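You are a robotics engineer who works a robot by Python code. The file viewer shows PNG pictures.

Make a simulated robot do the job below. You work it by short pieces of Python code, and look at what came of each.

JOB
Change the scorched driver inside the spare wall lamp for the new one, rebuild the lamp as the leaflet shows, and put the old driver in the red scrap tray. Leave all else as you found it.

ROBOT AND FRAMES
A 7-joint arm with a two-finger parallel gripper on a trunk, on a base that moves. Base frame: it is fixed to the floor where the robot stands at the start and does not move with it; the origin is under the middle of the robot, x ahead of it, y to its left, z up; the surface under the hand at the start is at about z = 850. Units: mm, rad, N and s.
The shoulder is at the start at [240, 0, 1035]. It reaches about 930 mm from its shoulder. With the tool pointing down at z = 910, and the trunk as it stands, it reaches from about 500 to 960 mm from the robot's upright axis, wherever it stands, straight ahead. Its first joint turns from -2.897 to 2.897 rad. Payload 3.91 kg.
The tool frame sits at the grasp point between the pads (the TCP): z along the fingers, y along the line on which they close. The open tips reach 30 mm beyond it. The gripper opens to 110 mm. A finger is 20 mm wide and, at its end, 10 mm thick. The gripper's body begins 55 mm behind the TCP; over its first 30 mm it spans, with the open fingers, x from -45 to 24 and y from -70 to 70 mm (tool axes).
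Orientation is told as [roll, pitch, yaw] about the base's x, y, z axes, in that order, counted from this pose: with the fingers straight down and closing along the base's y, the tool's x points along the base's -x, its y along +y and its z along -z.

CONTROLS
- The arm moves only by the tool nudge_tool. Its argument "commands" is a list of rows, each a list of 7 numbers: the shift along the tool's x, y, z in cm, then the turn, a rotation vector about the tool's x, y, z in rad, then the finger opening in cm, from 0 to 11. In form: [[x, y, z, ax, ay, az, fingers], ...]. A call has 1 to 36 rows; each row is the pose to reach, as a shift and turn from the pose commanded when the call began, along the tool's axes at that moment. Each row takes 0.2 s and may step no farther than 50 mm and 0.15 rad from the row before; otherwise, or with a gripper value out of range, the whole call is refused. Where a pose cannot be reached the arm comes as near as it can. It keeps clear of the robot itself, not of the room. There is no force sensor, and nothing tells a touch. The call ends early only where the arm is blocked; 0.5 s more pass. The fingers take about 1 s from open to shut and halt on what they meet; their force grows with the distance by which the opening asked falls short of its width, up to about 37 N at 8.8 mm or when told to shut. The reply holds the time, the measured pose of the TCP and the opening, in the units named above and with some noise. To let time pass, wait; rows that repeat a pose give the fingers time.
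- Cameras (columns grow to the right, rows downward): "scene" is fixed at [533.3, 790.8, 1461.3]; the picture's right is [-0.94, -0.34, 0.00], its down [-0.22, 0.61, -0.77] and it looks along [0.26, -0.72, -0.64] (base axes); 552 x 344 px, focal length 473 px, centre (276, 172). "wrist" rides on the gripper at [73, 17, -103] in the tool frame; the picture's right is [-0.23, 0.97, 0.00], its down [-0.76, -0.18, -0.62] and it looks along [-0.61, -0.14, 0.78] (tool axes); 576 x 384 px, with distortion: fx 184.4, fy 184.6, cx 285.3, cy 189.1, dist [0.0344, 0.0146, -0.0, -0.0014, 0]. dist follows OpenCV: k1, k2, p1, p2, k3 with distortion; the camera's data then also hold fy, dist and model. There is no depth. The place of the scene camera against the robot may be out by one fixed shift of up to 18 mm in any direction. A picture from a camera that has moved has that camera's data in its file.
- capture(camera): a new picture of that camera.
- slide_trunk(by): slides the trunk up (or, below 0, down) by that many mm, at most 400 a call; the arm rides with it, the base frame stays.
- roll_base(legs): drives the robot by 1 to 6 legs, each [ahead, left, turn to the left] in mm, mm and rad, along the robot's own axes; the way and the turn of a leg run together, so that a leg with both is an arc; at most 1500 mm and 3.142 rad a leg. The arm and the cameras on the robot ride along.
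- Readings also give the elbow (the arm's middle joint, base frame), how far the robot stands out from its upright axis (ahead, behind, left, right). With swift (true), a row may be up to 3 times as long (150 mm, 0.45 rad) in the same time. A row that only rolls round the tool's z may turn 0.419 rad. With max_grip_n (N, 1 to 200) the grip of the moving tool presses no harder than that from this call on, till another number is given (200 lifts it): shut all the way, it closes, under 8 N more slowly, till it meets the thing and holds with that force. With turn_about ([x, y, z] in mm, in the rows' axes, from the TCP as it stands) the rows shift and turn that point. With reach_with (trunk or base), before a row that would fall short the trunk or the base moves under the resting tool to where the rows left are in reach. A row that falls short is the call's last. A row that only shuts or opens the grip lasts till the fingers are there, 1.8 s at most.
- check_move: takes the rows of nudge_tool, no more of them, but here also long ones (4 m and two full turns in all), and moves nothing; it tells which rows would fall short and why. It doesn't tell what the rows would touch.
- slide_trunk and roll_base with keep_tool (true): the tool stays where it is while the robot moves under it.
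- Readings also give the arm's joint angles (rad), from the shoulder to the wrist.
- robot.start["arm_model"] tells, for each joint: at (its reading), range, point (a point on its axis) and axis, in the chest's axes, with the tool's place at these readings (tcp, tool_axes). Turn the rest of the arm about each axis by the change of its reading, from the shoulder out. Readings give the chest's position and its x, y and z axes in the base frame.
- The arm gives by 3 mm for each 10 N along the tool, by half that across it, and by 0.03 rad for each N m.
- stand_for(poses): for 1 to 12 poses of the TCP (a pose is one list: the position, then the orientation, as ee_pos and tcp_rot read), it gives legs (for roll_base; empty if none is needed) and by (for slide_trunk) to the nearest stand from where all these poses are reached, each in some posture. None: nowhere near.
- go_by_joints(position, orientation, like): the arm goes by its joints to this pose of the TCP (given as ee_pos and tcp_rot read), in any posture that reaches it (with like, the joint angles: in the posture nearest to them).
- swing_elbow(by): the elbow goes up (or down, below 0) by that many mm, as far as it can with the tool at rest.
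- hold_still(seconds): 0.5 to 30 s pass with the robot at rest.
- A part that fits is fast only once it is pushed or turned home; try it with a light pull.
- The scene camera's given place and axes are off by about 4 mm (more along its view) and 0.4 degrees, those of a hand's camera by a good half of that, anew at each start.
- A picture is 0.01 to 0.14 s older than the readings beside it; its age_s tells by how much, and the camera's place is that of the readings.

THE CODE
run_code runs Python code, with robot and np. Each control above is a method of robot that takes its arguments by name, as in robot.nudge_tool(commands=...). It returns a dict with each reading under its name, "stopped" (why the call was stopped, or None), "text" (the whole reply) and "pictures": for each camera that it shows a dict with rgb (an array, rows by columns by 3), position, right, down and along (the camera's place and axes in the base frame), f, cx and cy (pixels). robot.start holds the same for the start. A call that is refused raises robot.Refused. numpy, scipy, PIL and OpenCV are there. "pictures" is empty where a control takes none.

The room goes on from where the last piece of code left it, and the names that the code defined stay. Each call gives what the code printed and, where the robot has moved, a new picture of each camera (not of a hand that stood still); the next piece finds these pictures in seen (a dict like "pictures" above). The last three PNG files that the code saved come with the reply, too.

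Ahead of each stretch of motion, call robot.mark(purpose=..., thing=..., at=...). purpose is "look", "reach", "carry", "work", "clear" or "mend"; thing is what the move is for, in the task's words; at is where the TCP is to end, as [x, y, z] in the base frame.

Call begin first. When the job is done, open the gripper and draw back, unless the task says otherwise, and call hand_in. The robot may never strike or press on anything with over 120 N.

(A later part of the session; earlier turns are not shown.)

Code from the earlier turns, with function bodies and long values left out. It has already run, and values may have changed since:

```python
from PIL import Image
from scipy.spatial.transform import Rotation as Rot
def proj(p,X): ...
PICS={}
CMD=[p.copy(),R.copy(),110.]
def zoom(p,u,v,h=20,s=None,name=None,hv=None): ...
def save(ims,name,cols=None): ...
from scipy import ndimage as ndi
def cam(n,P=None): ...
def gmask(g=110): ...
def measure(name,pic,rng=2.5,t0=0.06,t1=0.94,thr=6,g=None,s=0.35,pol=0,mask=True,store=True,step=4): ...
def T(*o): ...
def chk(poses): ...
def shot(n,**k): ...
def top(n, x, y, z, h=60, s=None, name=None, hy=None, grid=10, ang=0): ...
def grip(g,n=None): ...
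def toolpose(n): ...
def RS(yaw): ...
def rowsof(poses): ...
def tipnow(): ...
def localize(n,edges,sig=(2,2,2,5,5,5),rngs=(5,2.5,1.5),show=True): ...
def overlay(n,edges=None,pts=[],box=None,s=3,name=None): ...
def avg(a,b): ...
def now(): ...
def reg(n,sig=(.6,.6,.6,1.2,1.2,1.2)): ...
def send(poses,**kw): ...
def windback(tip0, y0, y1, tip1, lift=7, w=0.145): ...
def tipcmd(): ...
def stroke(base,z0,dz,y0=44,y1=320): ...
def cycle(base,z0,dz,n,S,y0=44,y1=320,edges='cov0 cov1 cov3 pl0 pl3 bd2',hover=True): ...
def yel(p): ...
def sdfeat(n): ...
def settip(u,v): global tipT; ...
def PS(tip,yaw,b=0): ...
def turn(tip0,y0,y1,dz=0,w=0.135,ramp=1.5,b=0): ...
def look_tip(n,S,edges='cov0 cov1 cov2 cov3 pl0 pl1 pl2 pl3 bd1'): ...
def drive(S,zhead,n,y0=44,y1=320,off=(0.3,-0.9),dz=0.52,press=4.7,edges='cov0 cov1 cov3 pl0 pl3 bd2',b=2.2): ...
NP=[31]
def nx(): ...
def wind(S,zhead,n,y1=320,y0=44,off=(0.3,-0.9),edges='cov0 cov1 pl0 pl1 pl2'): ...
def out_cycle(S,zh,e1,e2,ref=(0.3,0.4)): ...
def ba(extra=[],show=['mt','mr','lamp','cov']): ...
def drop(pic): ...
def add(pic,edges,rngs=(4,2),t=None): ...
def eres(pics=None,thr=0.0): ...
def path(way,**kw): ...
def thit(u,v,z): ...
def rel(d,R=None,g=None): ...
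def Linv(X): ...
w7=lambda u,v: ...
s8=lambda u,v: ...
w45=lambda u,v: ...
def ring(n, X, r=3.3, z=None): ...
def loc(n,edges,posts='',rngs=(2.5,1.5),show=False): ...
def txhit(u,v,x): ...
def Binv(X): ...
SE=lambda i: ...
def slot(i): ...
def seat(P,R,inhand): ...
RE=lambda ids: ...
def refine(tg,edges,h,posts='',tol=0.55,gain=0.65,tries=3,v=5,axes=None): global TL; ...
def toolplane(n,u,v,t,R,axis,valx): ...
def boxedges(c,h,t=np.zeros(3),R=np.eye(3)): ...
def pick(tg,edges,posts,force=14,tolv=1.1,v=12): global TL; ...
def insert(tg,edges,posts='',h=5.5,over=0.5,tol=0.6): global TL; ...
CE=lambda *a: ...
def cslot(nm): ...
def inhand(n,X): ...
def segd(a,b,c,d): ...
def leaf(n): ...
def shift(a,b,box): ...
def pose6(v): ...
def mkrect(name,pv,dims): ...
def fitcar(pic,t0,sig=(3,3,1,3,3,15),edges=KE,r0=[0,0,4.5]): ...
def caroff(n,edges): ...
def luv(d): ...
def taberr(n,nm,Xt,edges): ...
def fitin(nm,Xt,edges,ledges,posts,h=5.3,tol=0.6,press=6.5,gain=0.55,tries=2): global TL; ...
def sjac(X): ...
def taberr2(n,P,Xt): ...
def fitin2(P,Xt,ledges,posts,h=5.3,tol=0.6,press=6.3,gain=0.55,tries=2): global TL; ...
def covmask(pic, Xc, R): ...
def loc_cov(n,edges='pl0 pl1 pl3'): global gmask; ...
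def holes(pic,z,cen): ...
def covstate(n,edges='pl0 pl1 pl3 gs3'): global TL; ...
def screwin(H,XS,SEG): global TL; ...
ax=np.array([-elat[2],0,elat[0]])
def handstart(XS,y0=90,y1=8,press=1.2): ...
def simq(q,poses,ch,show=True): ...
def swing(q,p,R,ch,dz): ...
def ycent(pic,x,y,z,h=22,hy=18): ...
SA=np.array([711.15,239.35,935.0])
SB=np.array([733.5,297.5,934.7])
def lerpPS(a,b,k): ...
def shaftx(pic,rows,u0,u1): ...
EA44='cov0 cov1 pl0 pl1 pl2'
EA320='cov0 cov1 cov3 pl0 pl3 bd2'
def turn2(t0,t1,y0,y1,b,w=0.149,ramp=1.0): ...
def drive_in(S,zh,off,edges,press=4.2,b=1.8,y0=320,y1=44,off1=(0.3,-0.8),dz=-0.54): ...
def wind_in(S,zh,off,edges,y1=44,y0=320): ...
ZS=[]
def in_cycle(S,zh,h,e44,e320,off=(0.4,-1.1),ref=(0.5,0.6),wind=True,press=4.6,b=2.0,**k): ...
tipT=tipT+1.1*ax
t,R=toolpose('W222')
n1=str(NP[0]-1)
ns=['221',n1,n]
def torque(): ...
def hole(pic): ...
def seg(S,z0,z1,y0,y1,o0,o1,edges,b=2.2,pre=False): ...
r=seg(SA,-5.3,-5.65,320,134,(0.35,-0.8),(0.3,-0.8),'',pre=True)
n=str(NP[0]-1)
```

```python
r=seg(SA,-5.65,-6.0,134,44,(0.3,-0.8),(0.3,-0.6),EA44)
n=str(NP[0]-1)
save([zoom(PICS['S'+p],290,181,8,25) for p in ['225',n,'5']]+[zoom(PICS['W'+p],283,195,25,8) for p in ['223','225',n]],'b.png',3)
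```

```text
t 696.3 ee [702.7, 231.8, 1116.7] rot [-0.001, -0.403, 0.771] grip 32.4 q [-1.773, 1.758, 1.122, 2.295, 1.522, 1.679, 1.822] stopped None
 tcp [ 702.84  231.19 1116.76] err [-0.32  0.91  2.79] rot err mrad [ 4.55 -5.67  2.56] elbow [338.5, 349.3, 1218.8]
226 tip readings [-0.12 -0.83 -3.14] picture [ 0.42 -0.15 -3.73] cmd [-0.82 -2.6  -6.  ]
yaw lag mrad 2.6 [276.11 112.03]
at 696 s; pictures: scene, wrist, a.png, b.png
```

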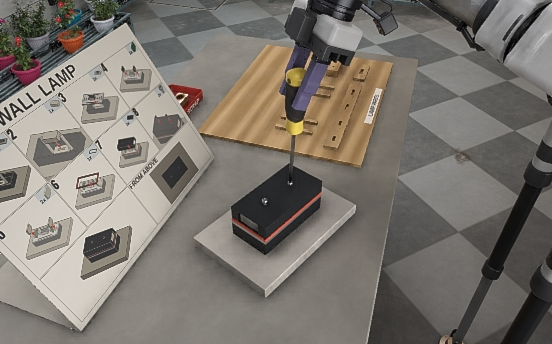

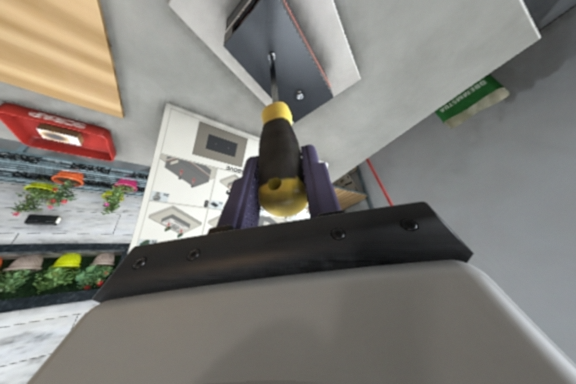

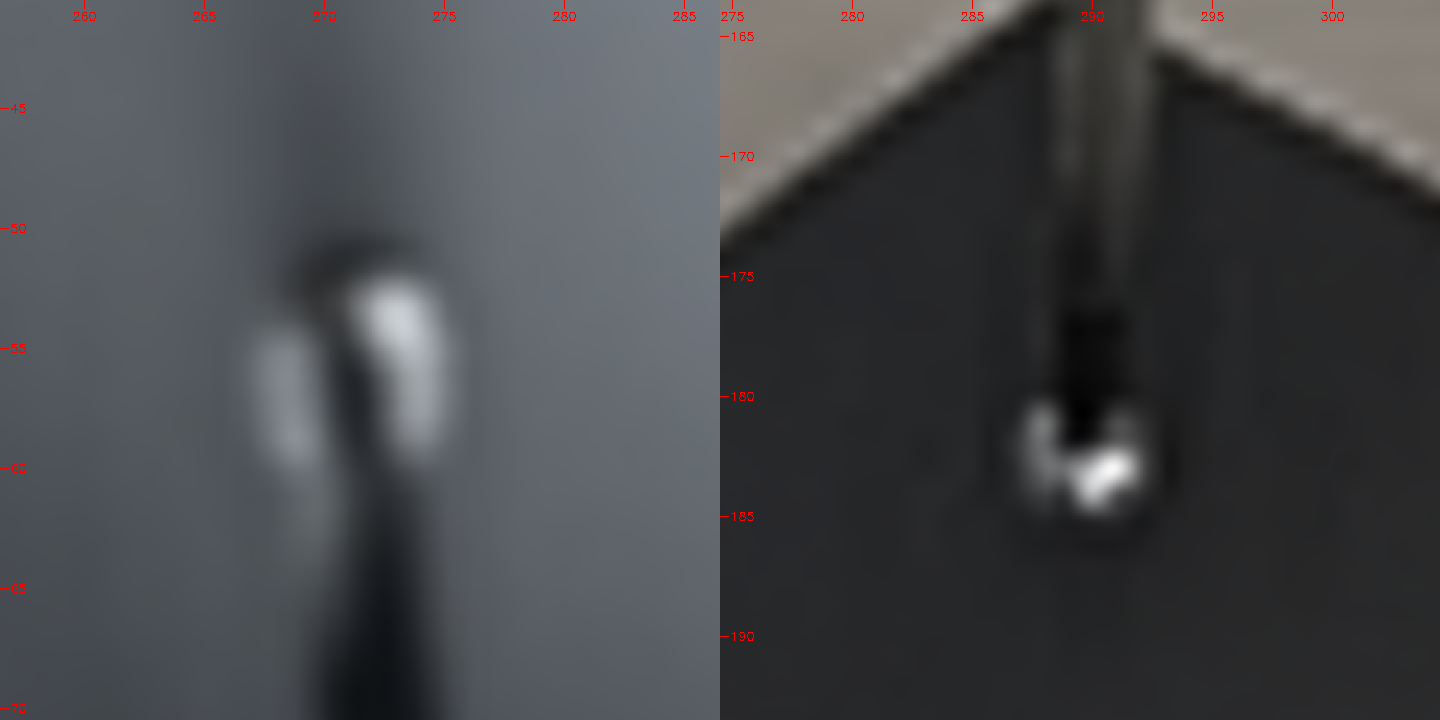

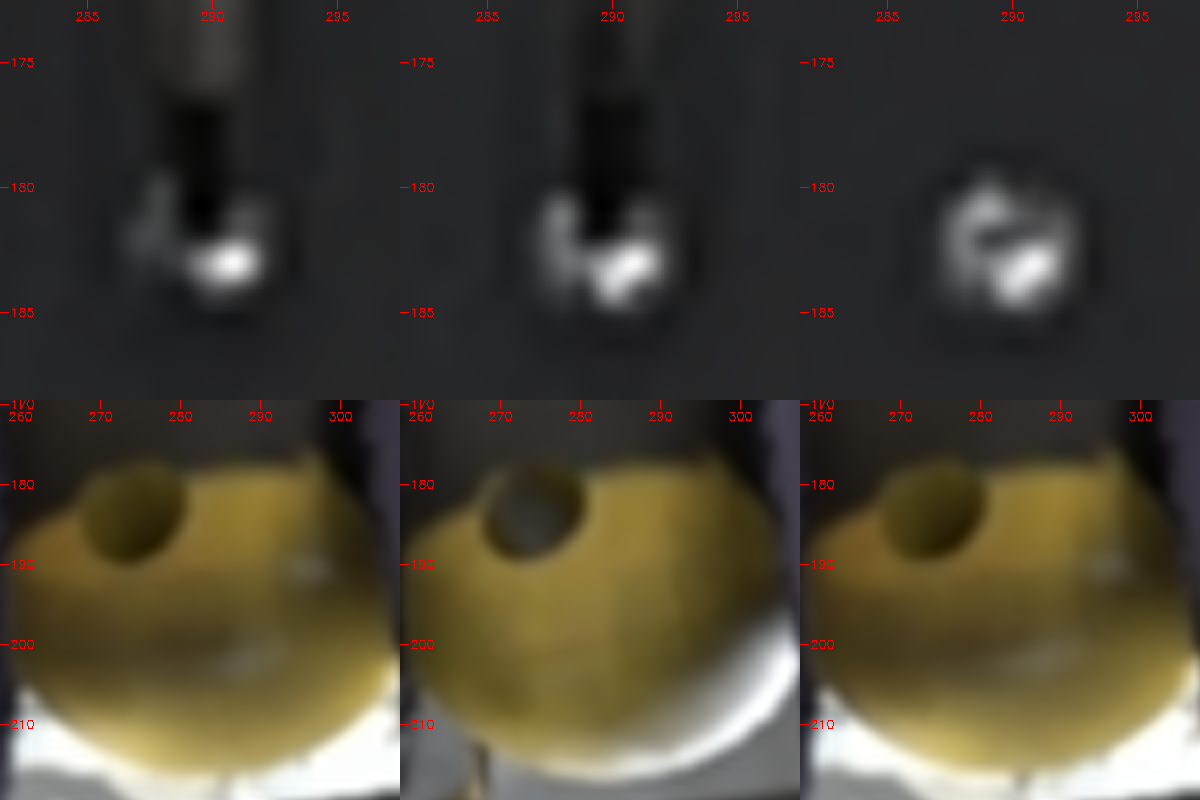

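```python
r=seg(SA,-6.0,-6.4,44,2,(0.3,-0.6),(0.3,-0.6),EA44,b=2.3)
n=str(NP[0]-1)
save([zoom(PICS['S'+p],290,181,8,25) for p in ['226',n,'5']]+[zoom(PICS['W'+p],283,195,25,8) for p in ['226',n,'9']],'b.png',3)
```

```text
t 697.8 ee [700.3, 238.7, 1117.3] rot [0.0, -0.403, 0.035] grip 32.4 q [-1.84, 1.564, 1.051, 2.244, 1.424, 1.618, 2.677] stopped None
 tcp [ 699.89  237.77 1116.82] err [ 0.36 -0.2   3.25] rot err mrad [ 0.08 -6.91  0.1 ] elbow [314.1, 356.1, 1155.0]
227 tip readings [-0.34 -1.55 -3.08] picture [-0.2   0.12 -2.74] cmd [-1.97 -1.37 -6.4 ]
yaw lag mrad 0.1 [275.79 112.02]
at 698 s; pictures: scene, wrist, a.png, b.png
```

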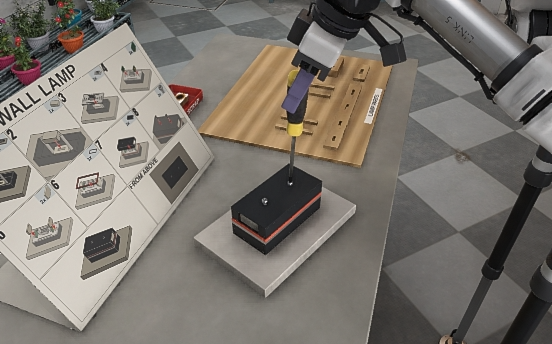

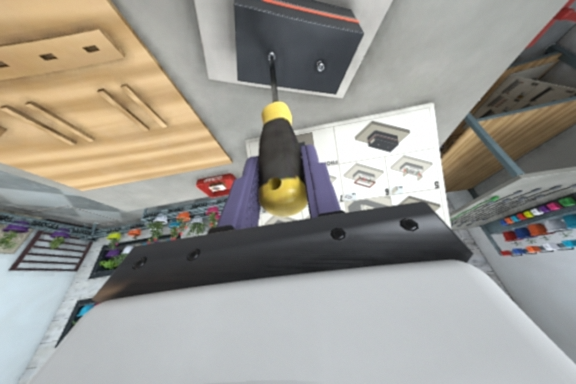

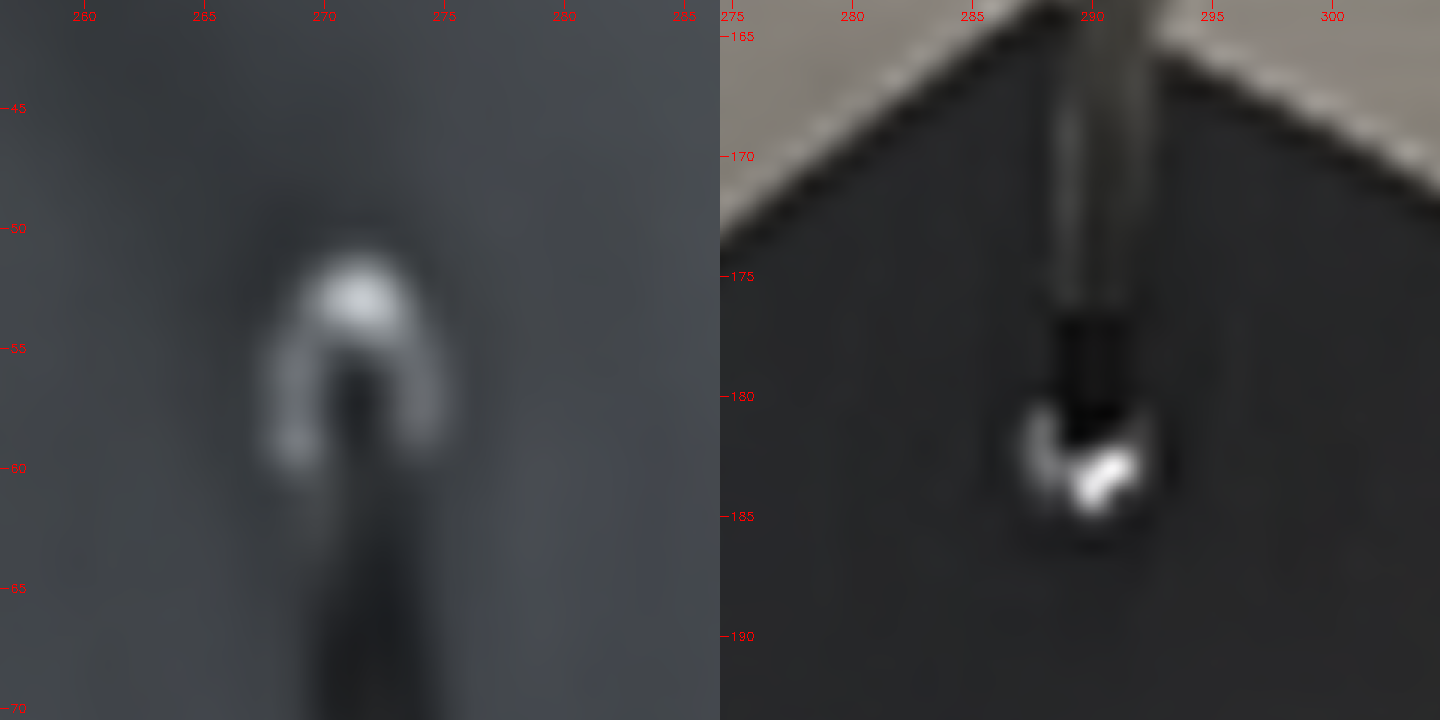

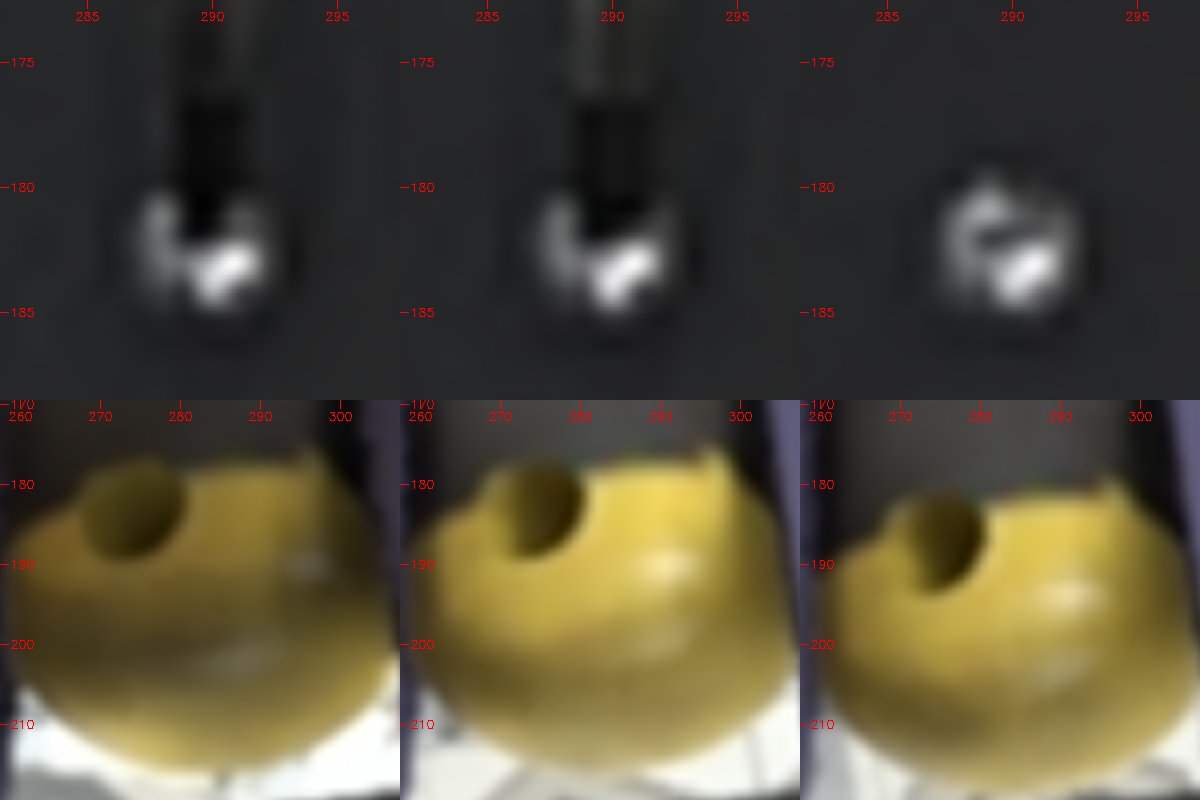

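```python
def rewind(S,y1,y0,zh,off=(0.3,-0.9),edges=''):
    cur=tipcmd();top_=S+[off[0],off[1],zh+5.5]
    send([PS((cur+top_)/2,y1),PS(top_,y1)]+turn2(top_,top_,y1,y0,0)+[PS(S+[off[0],off[1],zh+2.2],y0)])
    n=nx();r=look_tip(n,S,edges);return r
h=rewind(SA,2,188,0.0);nh=str(NP[0]-1)
save([zoom(PICS['S'+p],290,181,8,25) for p in ['224',nh,'5']]+[zoom(PICS['W'+nh],272,56,8,25)],'b.png',4)
```

```text
t 703.3 ee [720.0, 240.1, 1122.2] rot [0.003, -0.396, -3.005] grip 32.4 q [-1.48, 1.988, 1.464, 1.74, 0.969, 1.955, -0.463] stopped None
 tcp [ 720.36  240.45 1122.3 ] err [-0.68  0.98  0.13] rot err mrad [-1.89 -0.19 -1.37] elbow [444.3, 324.7, 1287.5]
228 tip readings [-0.35 -0.26  2.33] picture [-0.35 -0.26  2.33] cmd [ 0.3 -0.9  2.2]
at 703 s; pictures: scene, wrist, a.png, b.png
```

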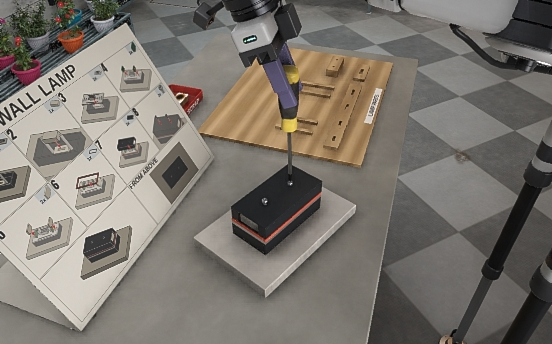

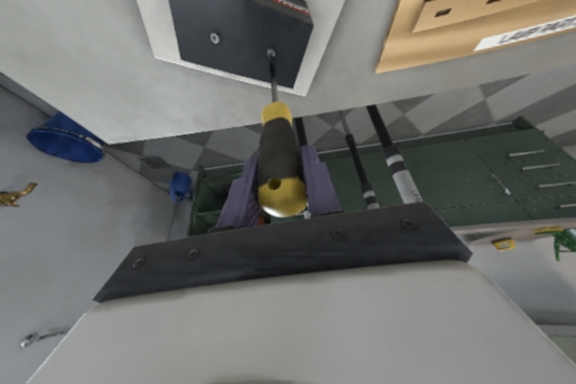

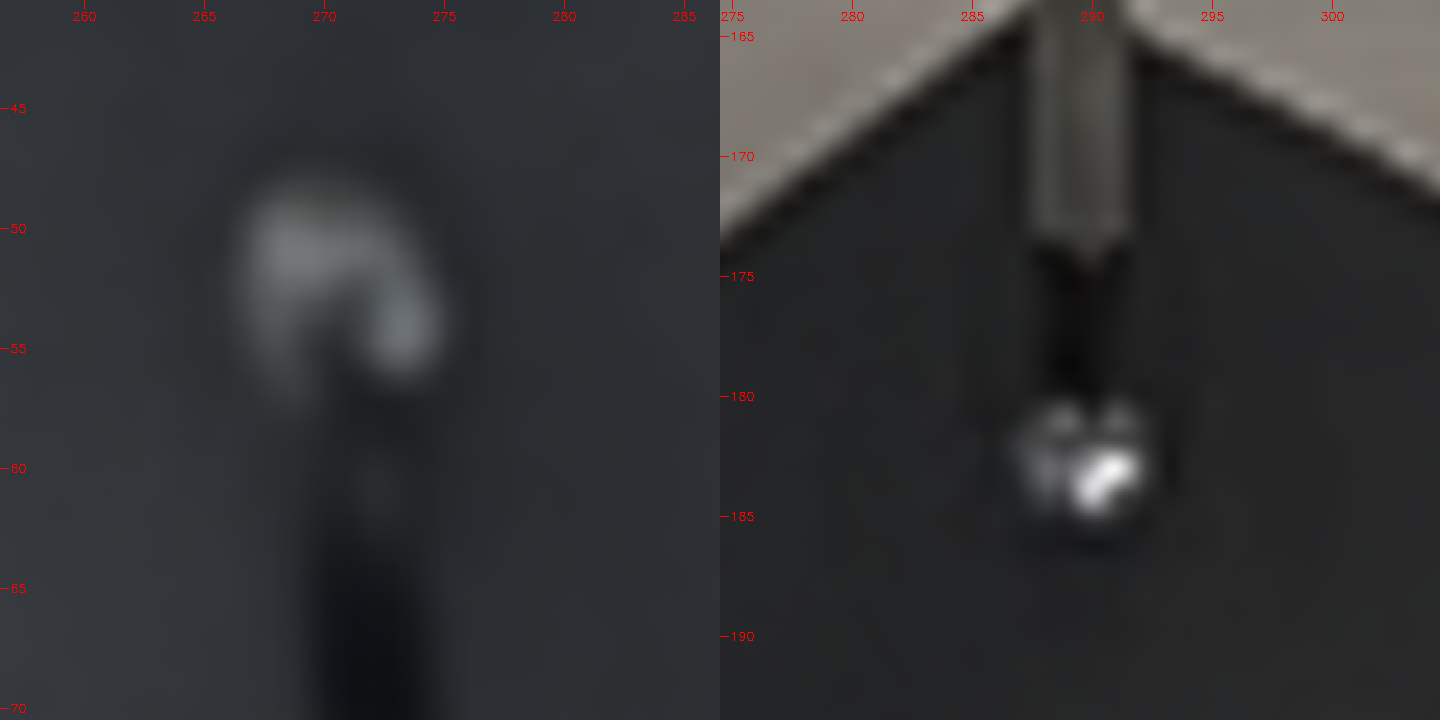

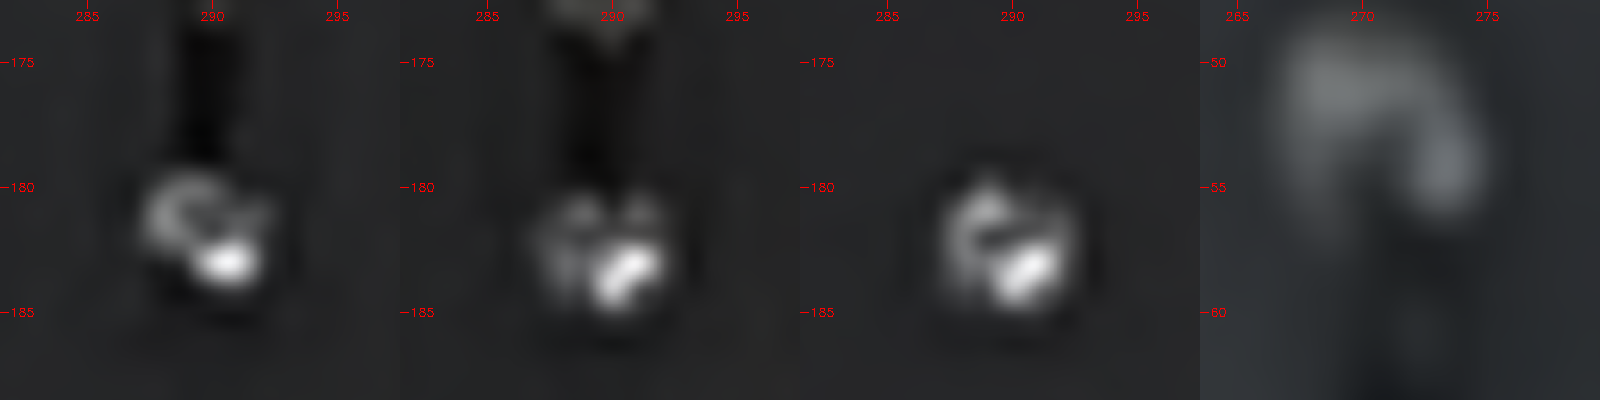

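```python
settip(270.6,54.0)
r=seg(SA,-6.4,-6.5,188,137,(0.3,-0.7),(0.3,-0.7),'',b=2.3,pre=True)
n=str(NP[0]-1)
save([zoom(PICS['S'+p],290,181,8,25) for p in ['225',n,'227']]+[zoom(PICS['W'+p],283,195,25,8) for p in ['225',n,'228']],'b.png',3)
```

```text
tipT [ 62.34  -0.32 174.41] -> [ 62.85  -0.49 174.42]
t 705.5 ee [719.3, 231.8, 1118.3] rot [0.003, -0.4, 2.392] grip 32.4 q [-1.468, 1.976, 1.395, 1.93, 1.232, 1.974, 0.267] stopped None
 tcp [ 719.73  231.82 1117.44] err [-0.25  0.85  3.77] rot err mrad [0.55 5.71 3.31] elbow [449.0, 320.5, 1284.8]
229 tip readings [ 1.12 -0.84 -2.69] picture [ 1.12 -0.84 -2.69] cmd [ 2.45 -1.76 -6.5 ]
yaw lag mrad 3.3 [275.7  111.81]
at 706 s; pictures: scene, wrist, a.png, b.png
```

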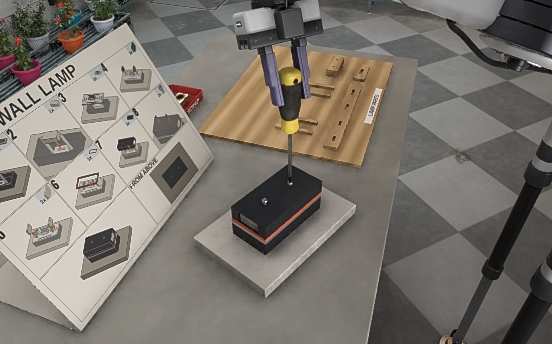

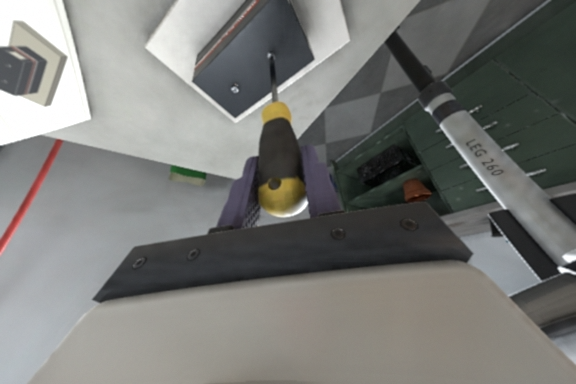

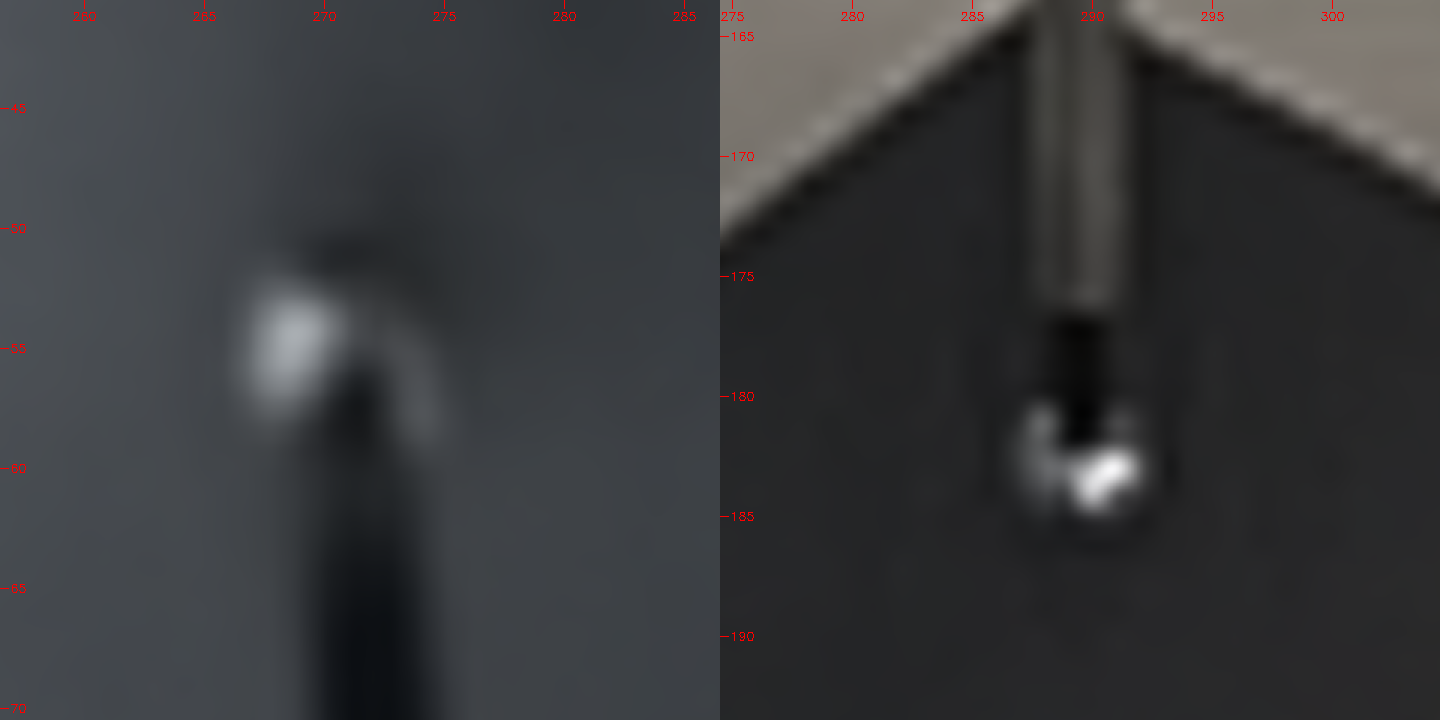

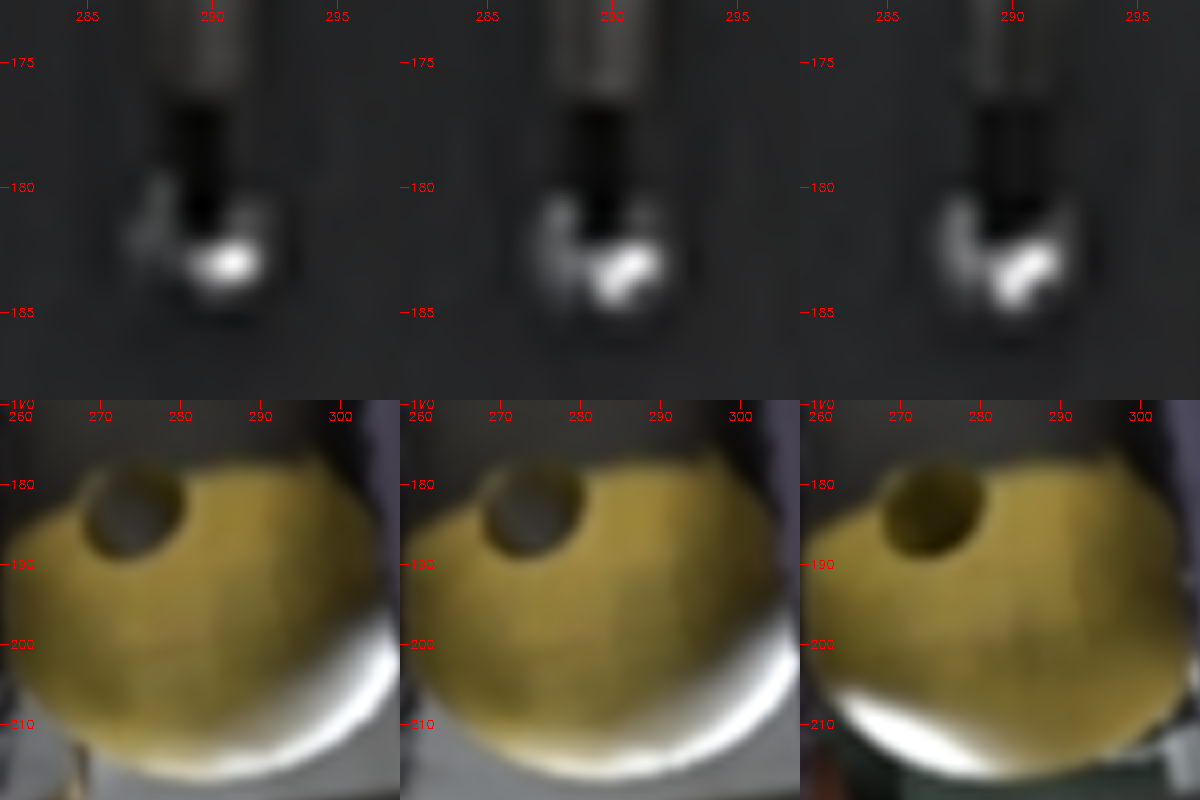

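```python
r=seg(SA,-7.6,-7.8,137,92,(0.1,-0.6),(0.1,-0.6),'',b=2.9)
n=str(NP[0]-1)
np.set_printoptions(linewidth=200)
for p in ['5','225','226','227','228','229',n]:
    print(p);print(np.asarray(PICS['S'+p]['rgb']).astype(float).mean(2)[179:186,286:294].round(0).astype(int))
save([zoom(PICS['S'+p],290,181,8,25) for p in ['227','229',n]]+[zoom(PICS['W'+p],283,195,25,8) for p in ['227','229',n]],'b.png',3)
```

```text
t 707.1 ee [712.0, 227.5, 1117.6] rot [0.001, -0.401, 1.607] grip 32.4 q [-1.597, 1.946, 1.274, 2.157, 1.422, 1.838, 0.958] stopped None
 tcp [ 712.4   228.44 1117.14] err [0.34 1.75 4.77] rot err mrad [6.2  1.37 3.45] elbow [405.1, 333.7, 1280.3]
230 tip readings [ 1.13 -0.57 -2.97] picture [ 1.13 -0.57 -2.97] cmd [ 1.07 -3.47 -7.8 ]
yaw lag mrad 3.4 [275.83 112.07]
5
[[ 40  40  35  38  34  35  38  39]
 [ 39  34  43  91  53  49  38  37]
 [ 35  45 113 164 105  73  69  36]
 [ 35  55 119  70  78 104  97  38]
 [ 34  52 110 122 181 240 110  34]
 [ 35  49  76  90 198 139  72  34]
 [ 38  37  44  47  68  61  33  37]]
225
[[ 34  34  27  13  12  33  34  34]
 [ 32  34  61  17  10  32  33  33]
 [ 32  44  64  13  10  66  57  31]
 [ 34  65  65  38  49 104  62  30]
 [ 31  49  52  84 176 245  88  27]
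 [ 34  39  31  37  91  88  39  30]
 [ 36  35  31  26  32  27  31  35]]
226
[[ 35  35  34  15  13  20  35  34]
 [ 34  33  41  12   9  23  32  32]
 [ 32  49 112  25  12  69  52  31]
 [ 32  62 105  34  48 100  68  29]
 [ 32  56 107 117 185 243 102  29]
 [ 34  47  70  70 190 105  58  30]
 [ 37  34  42  35  59  50  29  34]]
227
[[ 35  35  35  17  22  21  32  36]
 [ 34  33  34  14  21  19  31  33]
 [ 32  46  92  22  11  20  53  32]
 [ 33  61 105  34  46  91  73  31]
 [ 32  55 113 115 182 242  99  29]
 [ 34  42  70  90 216 102  54  32]
 [ 38  35  43  43  80  47  29  34]]
228
[[ 34  34  23  11  18  29  33  33]
 [ 32  33  32  32  19  42  32  31]
 [ 30  39  68  97  50  90  56  31]
 [ 34  59  74  64  82  86  60  29]
 [ 32  53 101 103 170 241 101  30]
 [ 33  42  76  88 207 110  57  32]
 [ 37  35  42  42  78  53  31  36]]
229
[[ 34  37  27  15  14  32  37  33]
 [ 32  34  33  13  12  33  36  32]
 [ 31  47  96  22  13  67  49  31]
 [ 32  61  86  31  45  87  56  32]
 [ 33  60 101 115 182 241 100  31]
 [ 32  47  72  81 199 110  59  33]
 [ 36  34  43  36  65  52  32  35]]
230
[[ 35  37  15   7  24  29  31  33]
 [ 34  37  16   8  23  27  28  30]
 [ 33  49   8   2  15  26  54  31]
 [ 34  66  31  21  47  92  75  30]
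 [ 32  66 119 106 180 241  98  29]
 [ 32  49  76  84 197  97  50  30]
 [ 37  34  41  40  63  38  32  35]]
at 707 s; pictures: scene, wrist, a.png, b.png
```

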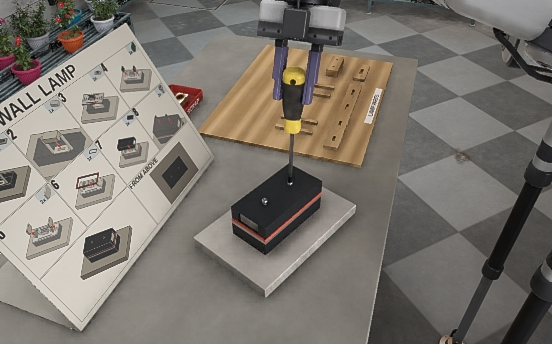

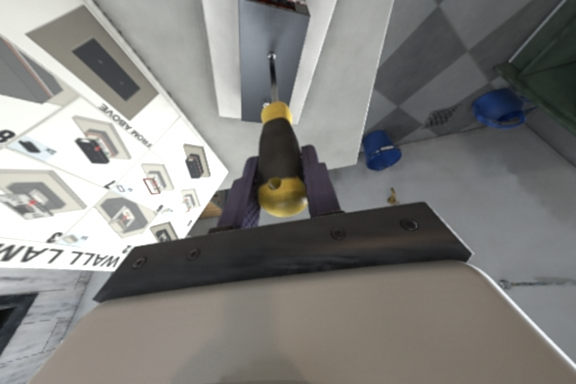

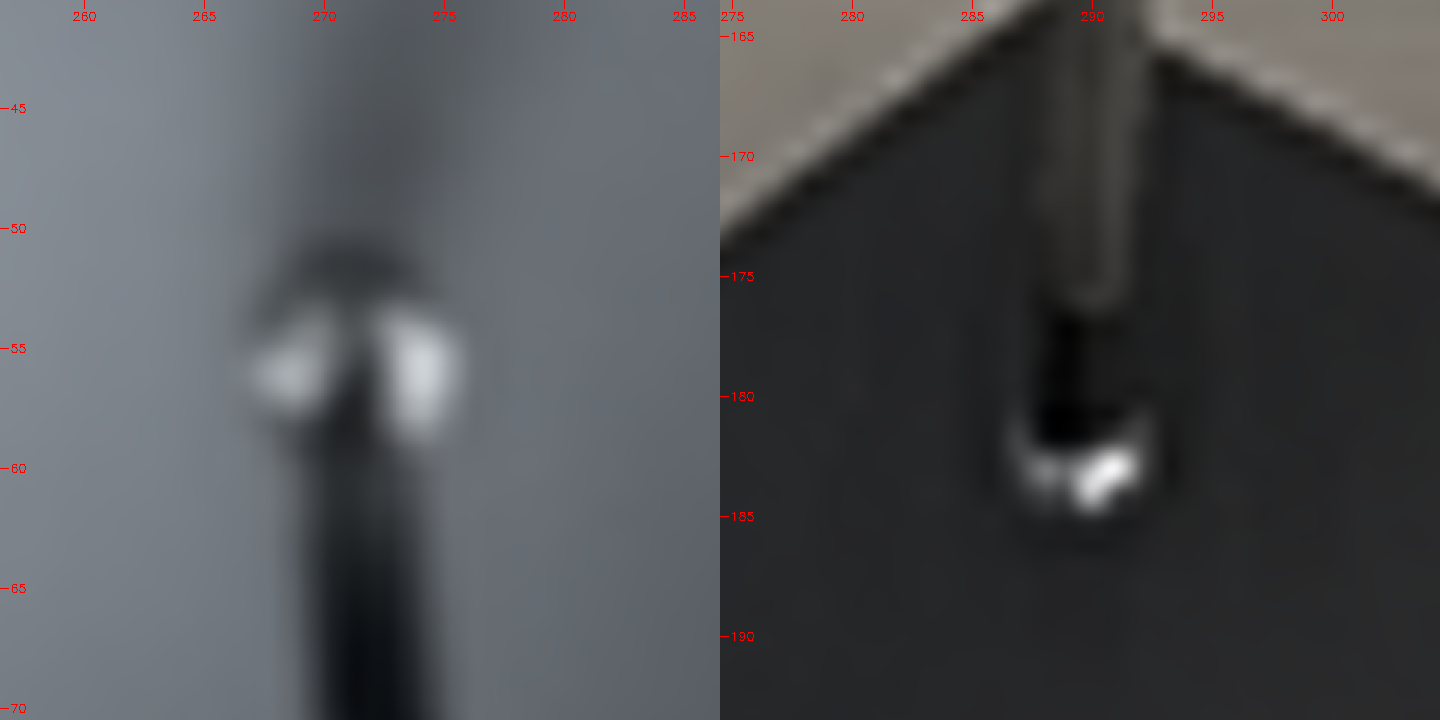

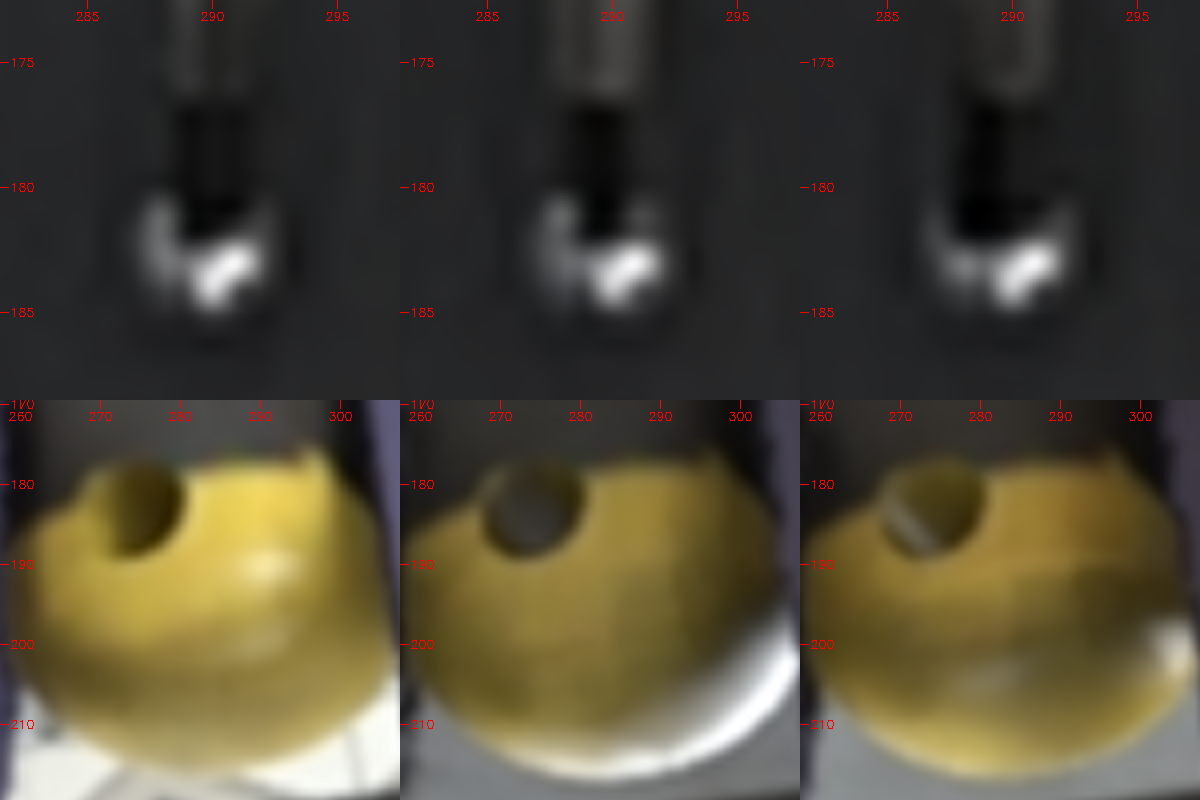

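```python
r=seg(SA,-9.4,-9.6,92,44,(0.1,-0.4),(0.2,-0.4),EA44,b=3.8)
n=str(NP[0]-1)
print(np.asarray(PICS['S'+n]['rgb']).astype(float).mean(2)[179:186,286:294].round(0).astype(int))
save([zoom(PICS['S'+p],290,181,8,25) for p in ['226','230',n]]+[zoom(PICS['W'+p],283,195,25,8) for p in ['226','230',n]],'b.png',3)
```

```text
t 708.9 ee [701.1, 230.8, 1117.6] rot [-0.004, -0.412, 0.778] grip 32.4 q [-1.78, 1.756, 1.122, 2.307, 1.532, 1.674, 1.81] stopped None
 tcp [ 700.96  230.94 1117.18] err [-1.51  1.48  6.61] rot err mrad [ 10.02 -14.51   9.25] elbow [339.6, 347.5, 1222.1]
231 tip readings [-0.63 -0.45 -2.8 ] picture [ 0.36 -0.4  -3.8 ] cmd [-1.74 -3.86 -9.6 ]
yaw lag mrad 9.3 [276.05 111.8 ]
[[ 35  35  34  15  14  22  35  34]
 [ 34  32  41  12  11  22  34  32]
 [ 32  58 109  25   8  51  58  33]
 [ 37  80 104  34  41  81  63  29]
 [ 34  47 114 117 173 238 100  30]
 [ 34  26  71  78 200 108  60  32]
 [ 39  35  38  44  69  52  31  36]]
at 709 s; pictures: scene, wrist, a.png, b.png
```

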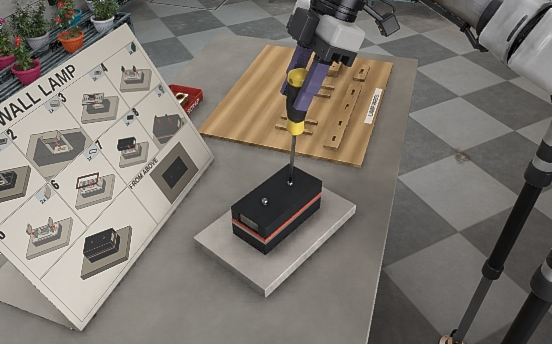

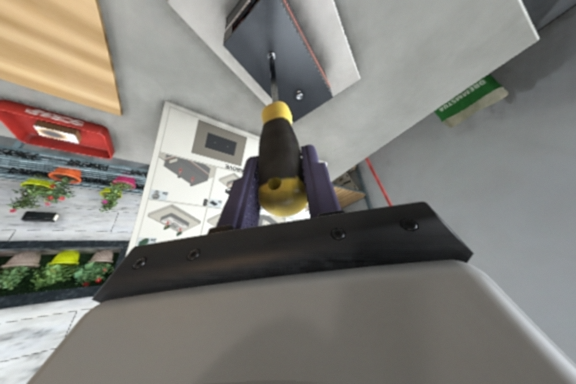

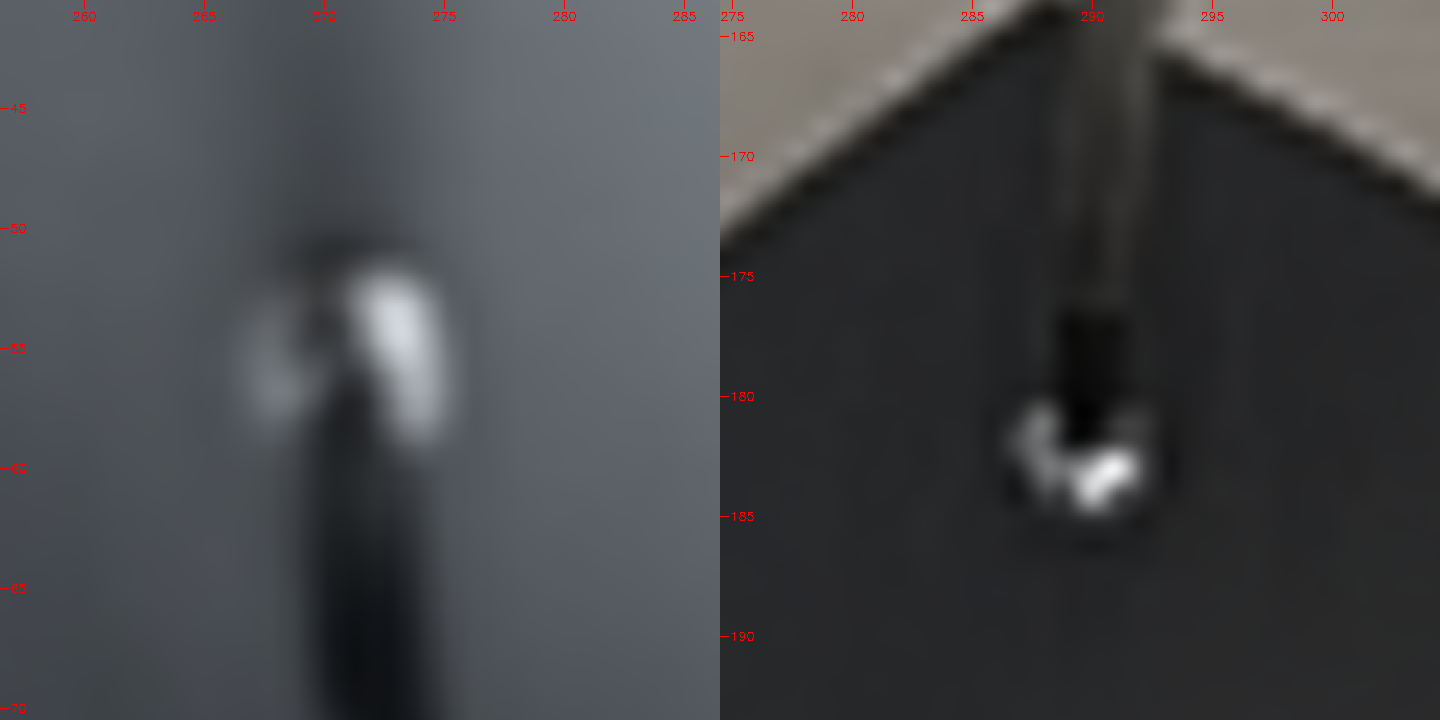

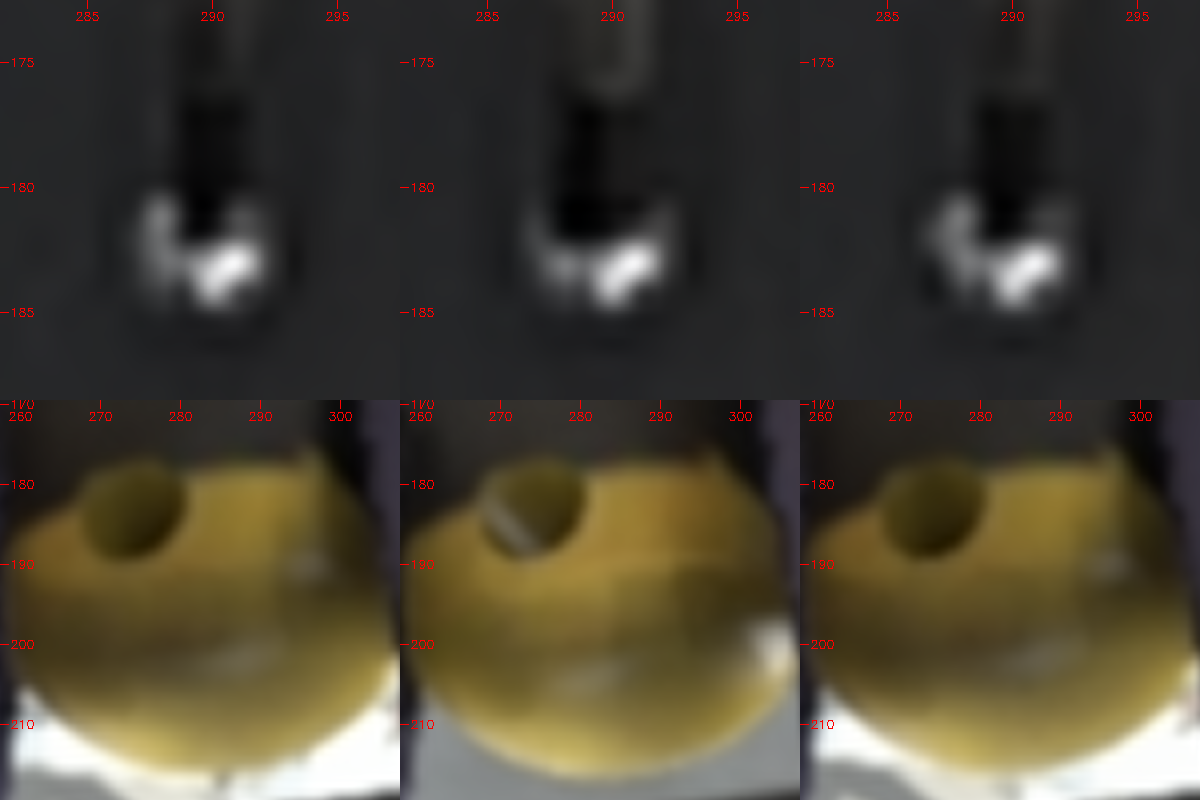

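```python
import inspect
print(SA,SB,tipT,NP)
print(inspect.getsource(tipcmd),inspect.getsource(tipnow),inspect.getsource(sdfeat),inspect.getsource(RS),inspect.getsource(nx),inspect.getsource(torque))
print(ZS)
k=str(NP[0]-1);print(k,[x for x in PICS][-8:])
last=[x for x in PICS if x.startswith('S')][-1]
save([zoom(PICS['S5'],264,201,15,24),zoom(PICS[last],264,201,15,24)],'a.png')
Image.fromarray(np.asarray(PICS['W'+last[1:]]['rgb']).astype(np.uint8)).resize((1152,768),Image.BICUBIC).save('b.png')
Image.fromarray(np.asarray(PICS[last]['rgb']).astype(np.uint8)).resize((1104,688),Image.BICUBIC).save('c.png')
```

```text
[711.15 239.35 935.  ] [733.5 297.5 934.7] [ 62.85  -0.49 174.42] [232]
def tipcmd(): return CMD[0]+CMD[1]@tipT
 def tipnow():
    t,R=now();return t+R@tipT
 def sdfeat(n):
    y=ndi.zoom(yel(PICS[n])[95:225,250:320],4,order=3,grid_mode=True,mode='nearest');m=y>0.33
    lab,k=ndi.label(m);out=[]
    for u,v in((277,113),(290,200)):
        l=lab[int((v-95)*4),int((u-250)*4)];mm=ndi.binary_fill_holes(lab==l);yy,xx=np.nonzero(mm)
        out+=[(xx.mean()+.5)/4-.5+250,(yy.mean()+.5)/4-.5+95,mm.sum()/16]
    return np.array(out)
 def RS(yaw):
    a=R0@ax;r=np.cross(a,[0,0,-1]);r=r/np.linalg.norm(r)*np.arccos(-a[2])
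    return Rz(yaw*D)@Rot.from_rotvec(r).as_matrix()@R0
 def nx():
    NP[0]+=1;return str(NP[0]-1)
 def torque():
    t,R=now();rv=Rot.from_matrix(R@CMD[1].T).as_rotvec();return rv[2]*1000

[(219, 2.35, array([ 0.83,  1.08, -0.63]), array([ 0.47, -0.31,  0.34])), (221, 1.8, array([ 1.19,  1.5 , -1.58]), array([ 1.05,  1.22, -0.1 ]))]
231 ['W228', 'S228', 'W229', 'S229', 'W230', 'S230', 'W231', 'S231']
at 709 s; pictures: a.png, b.png, c.png
```

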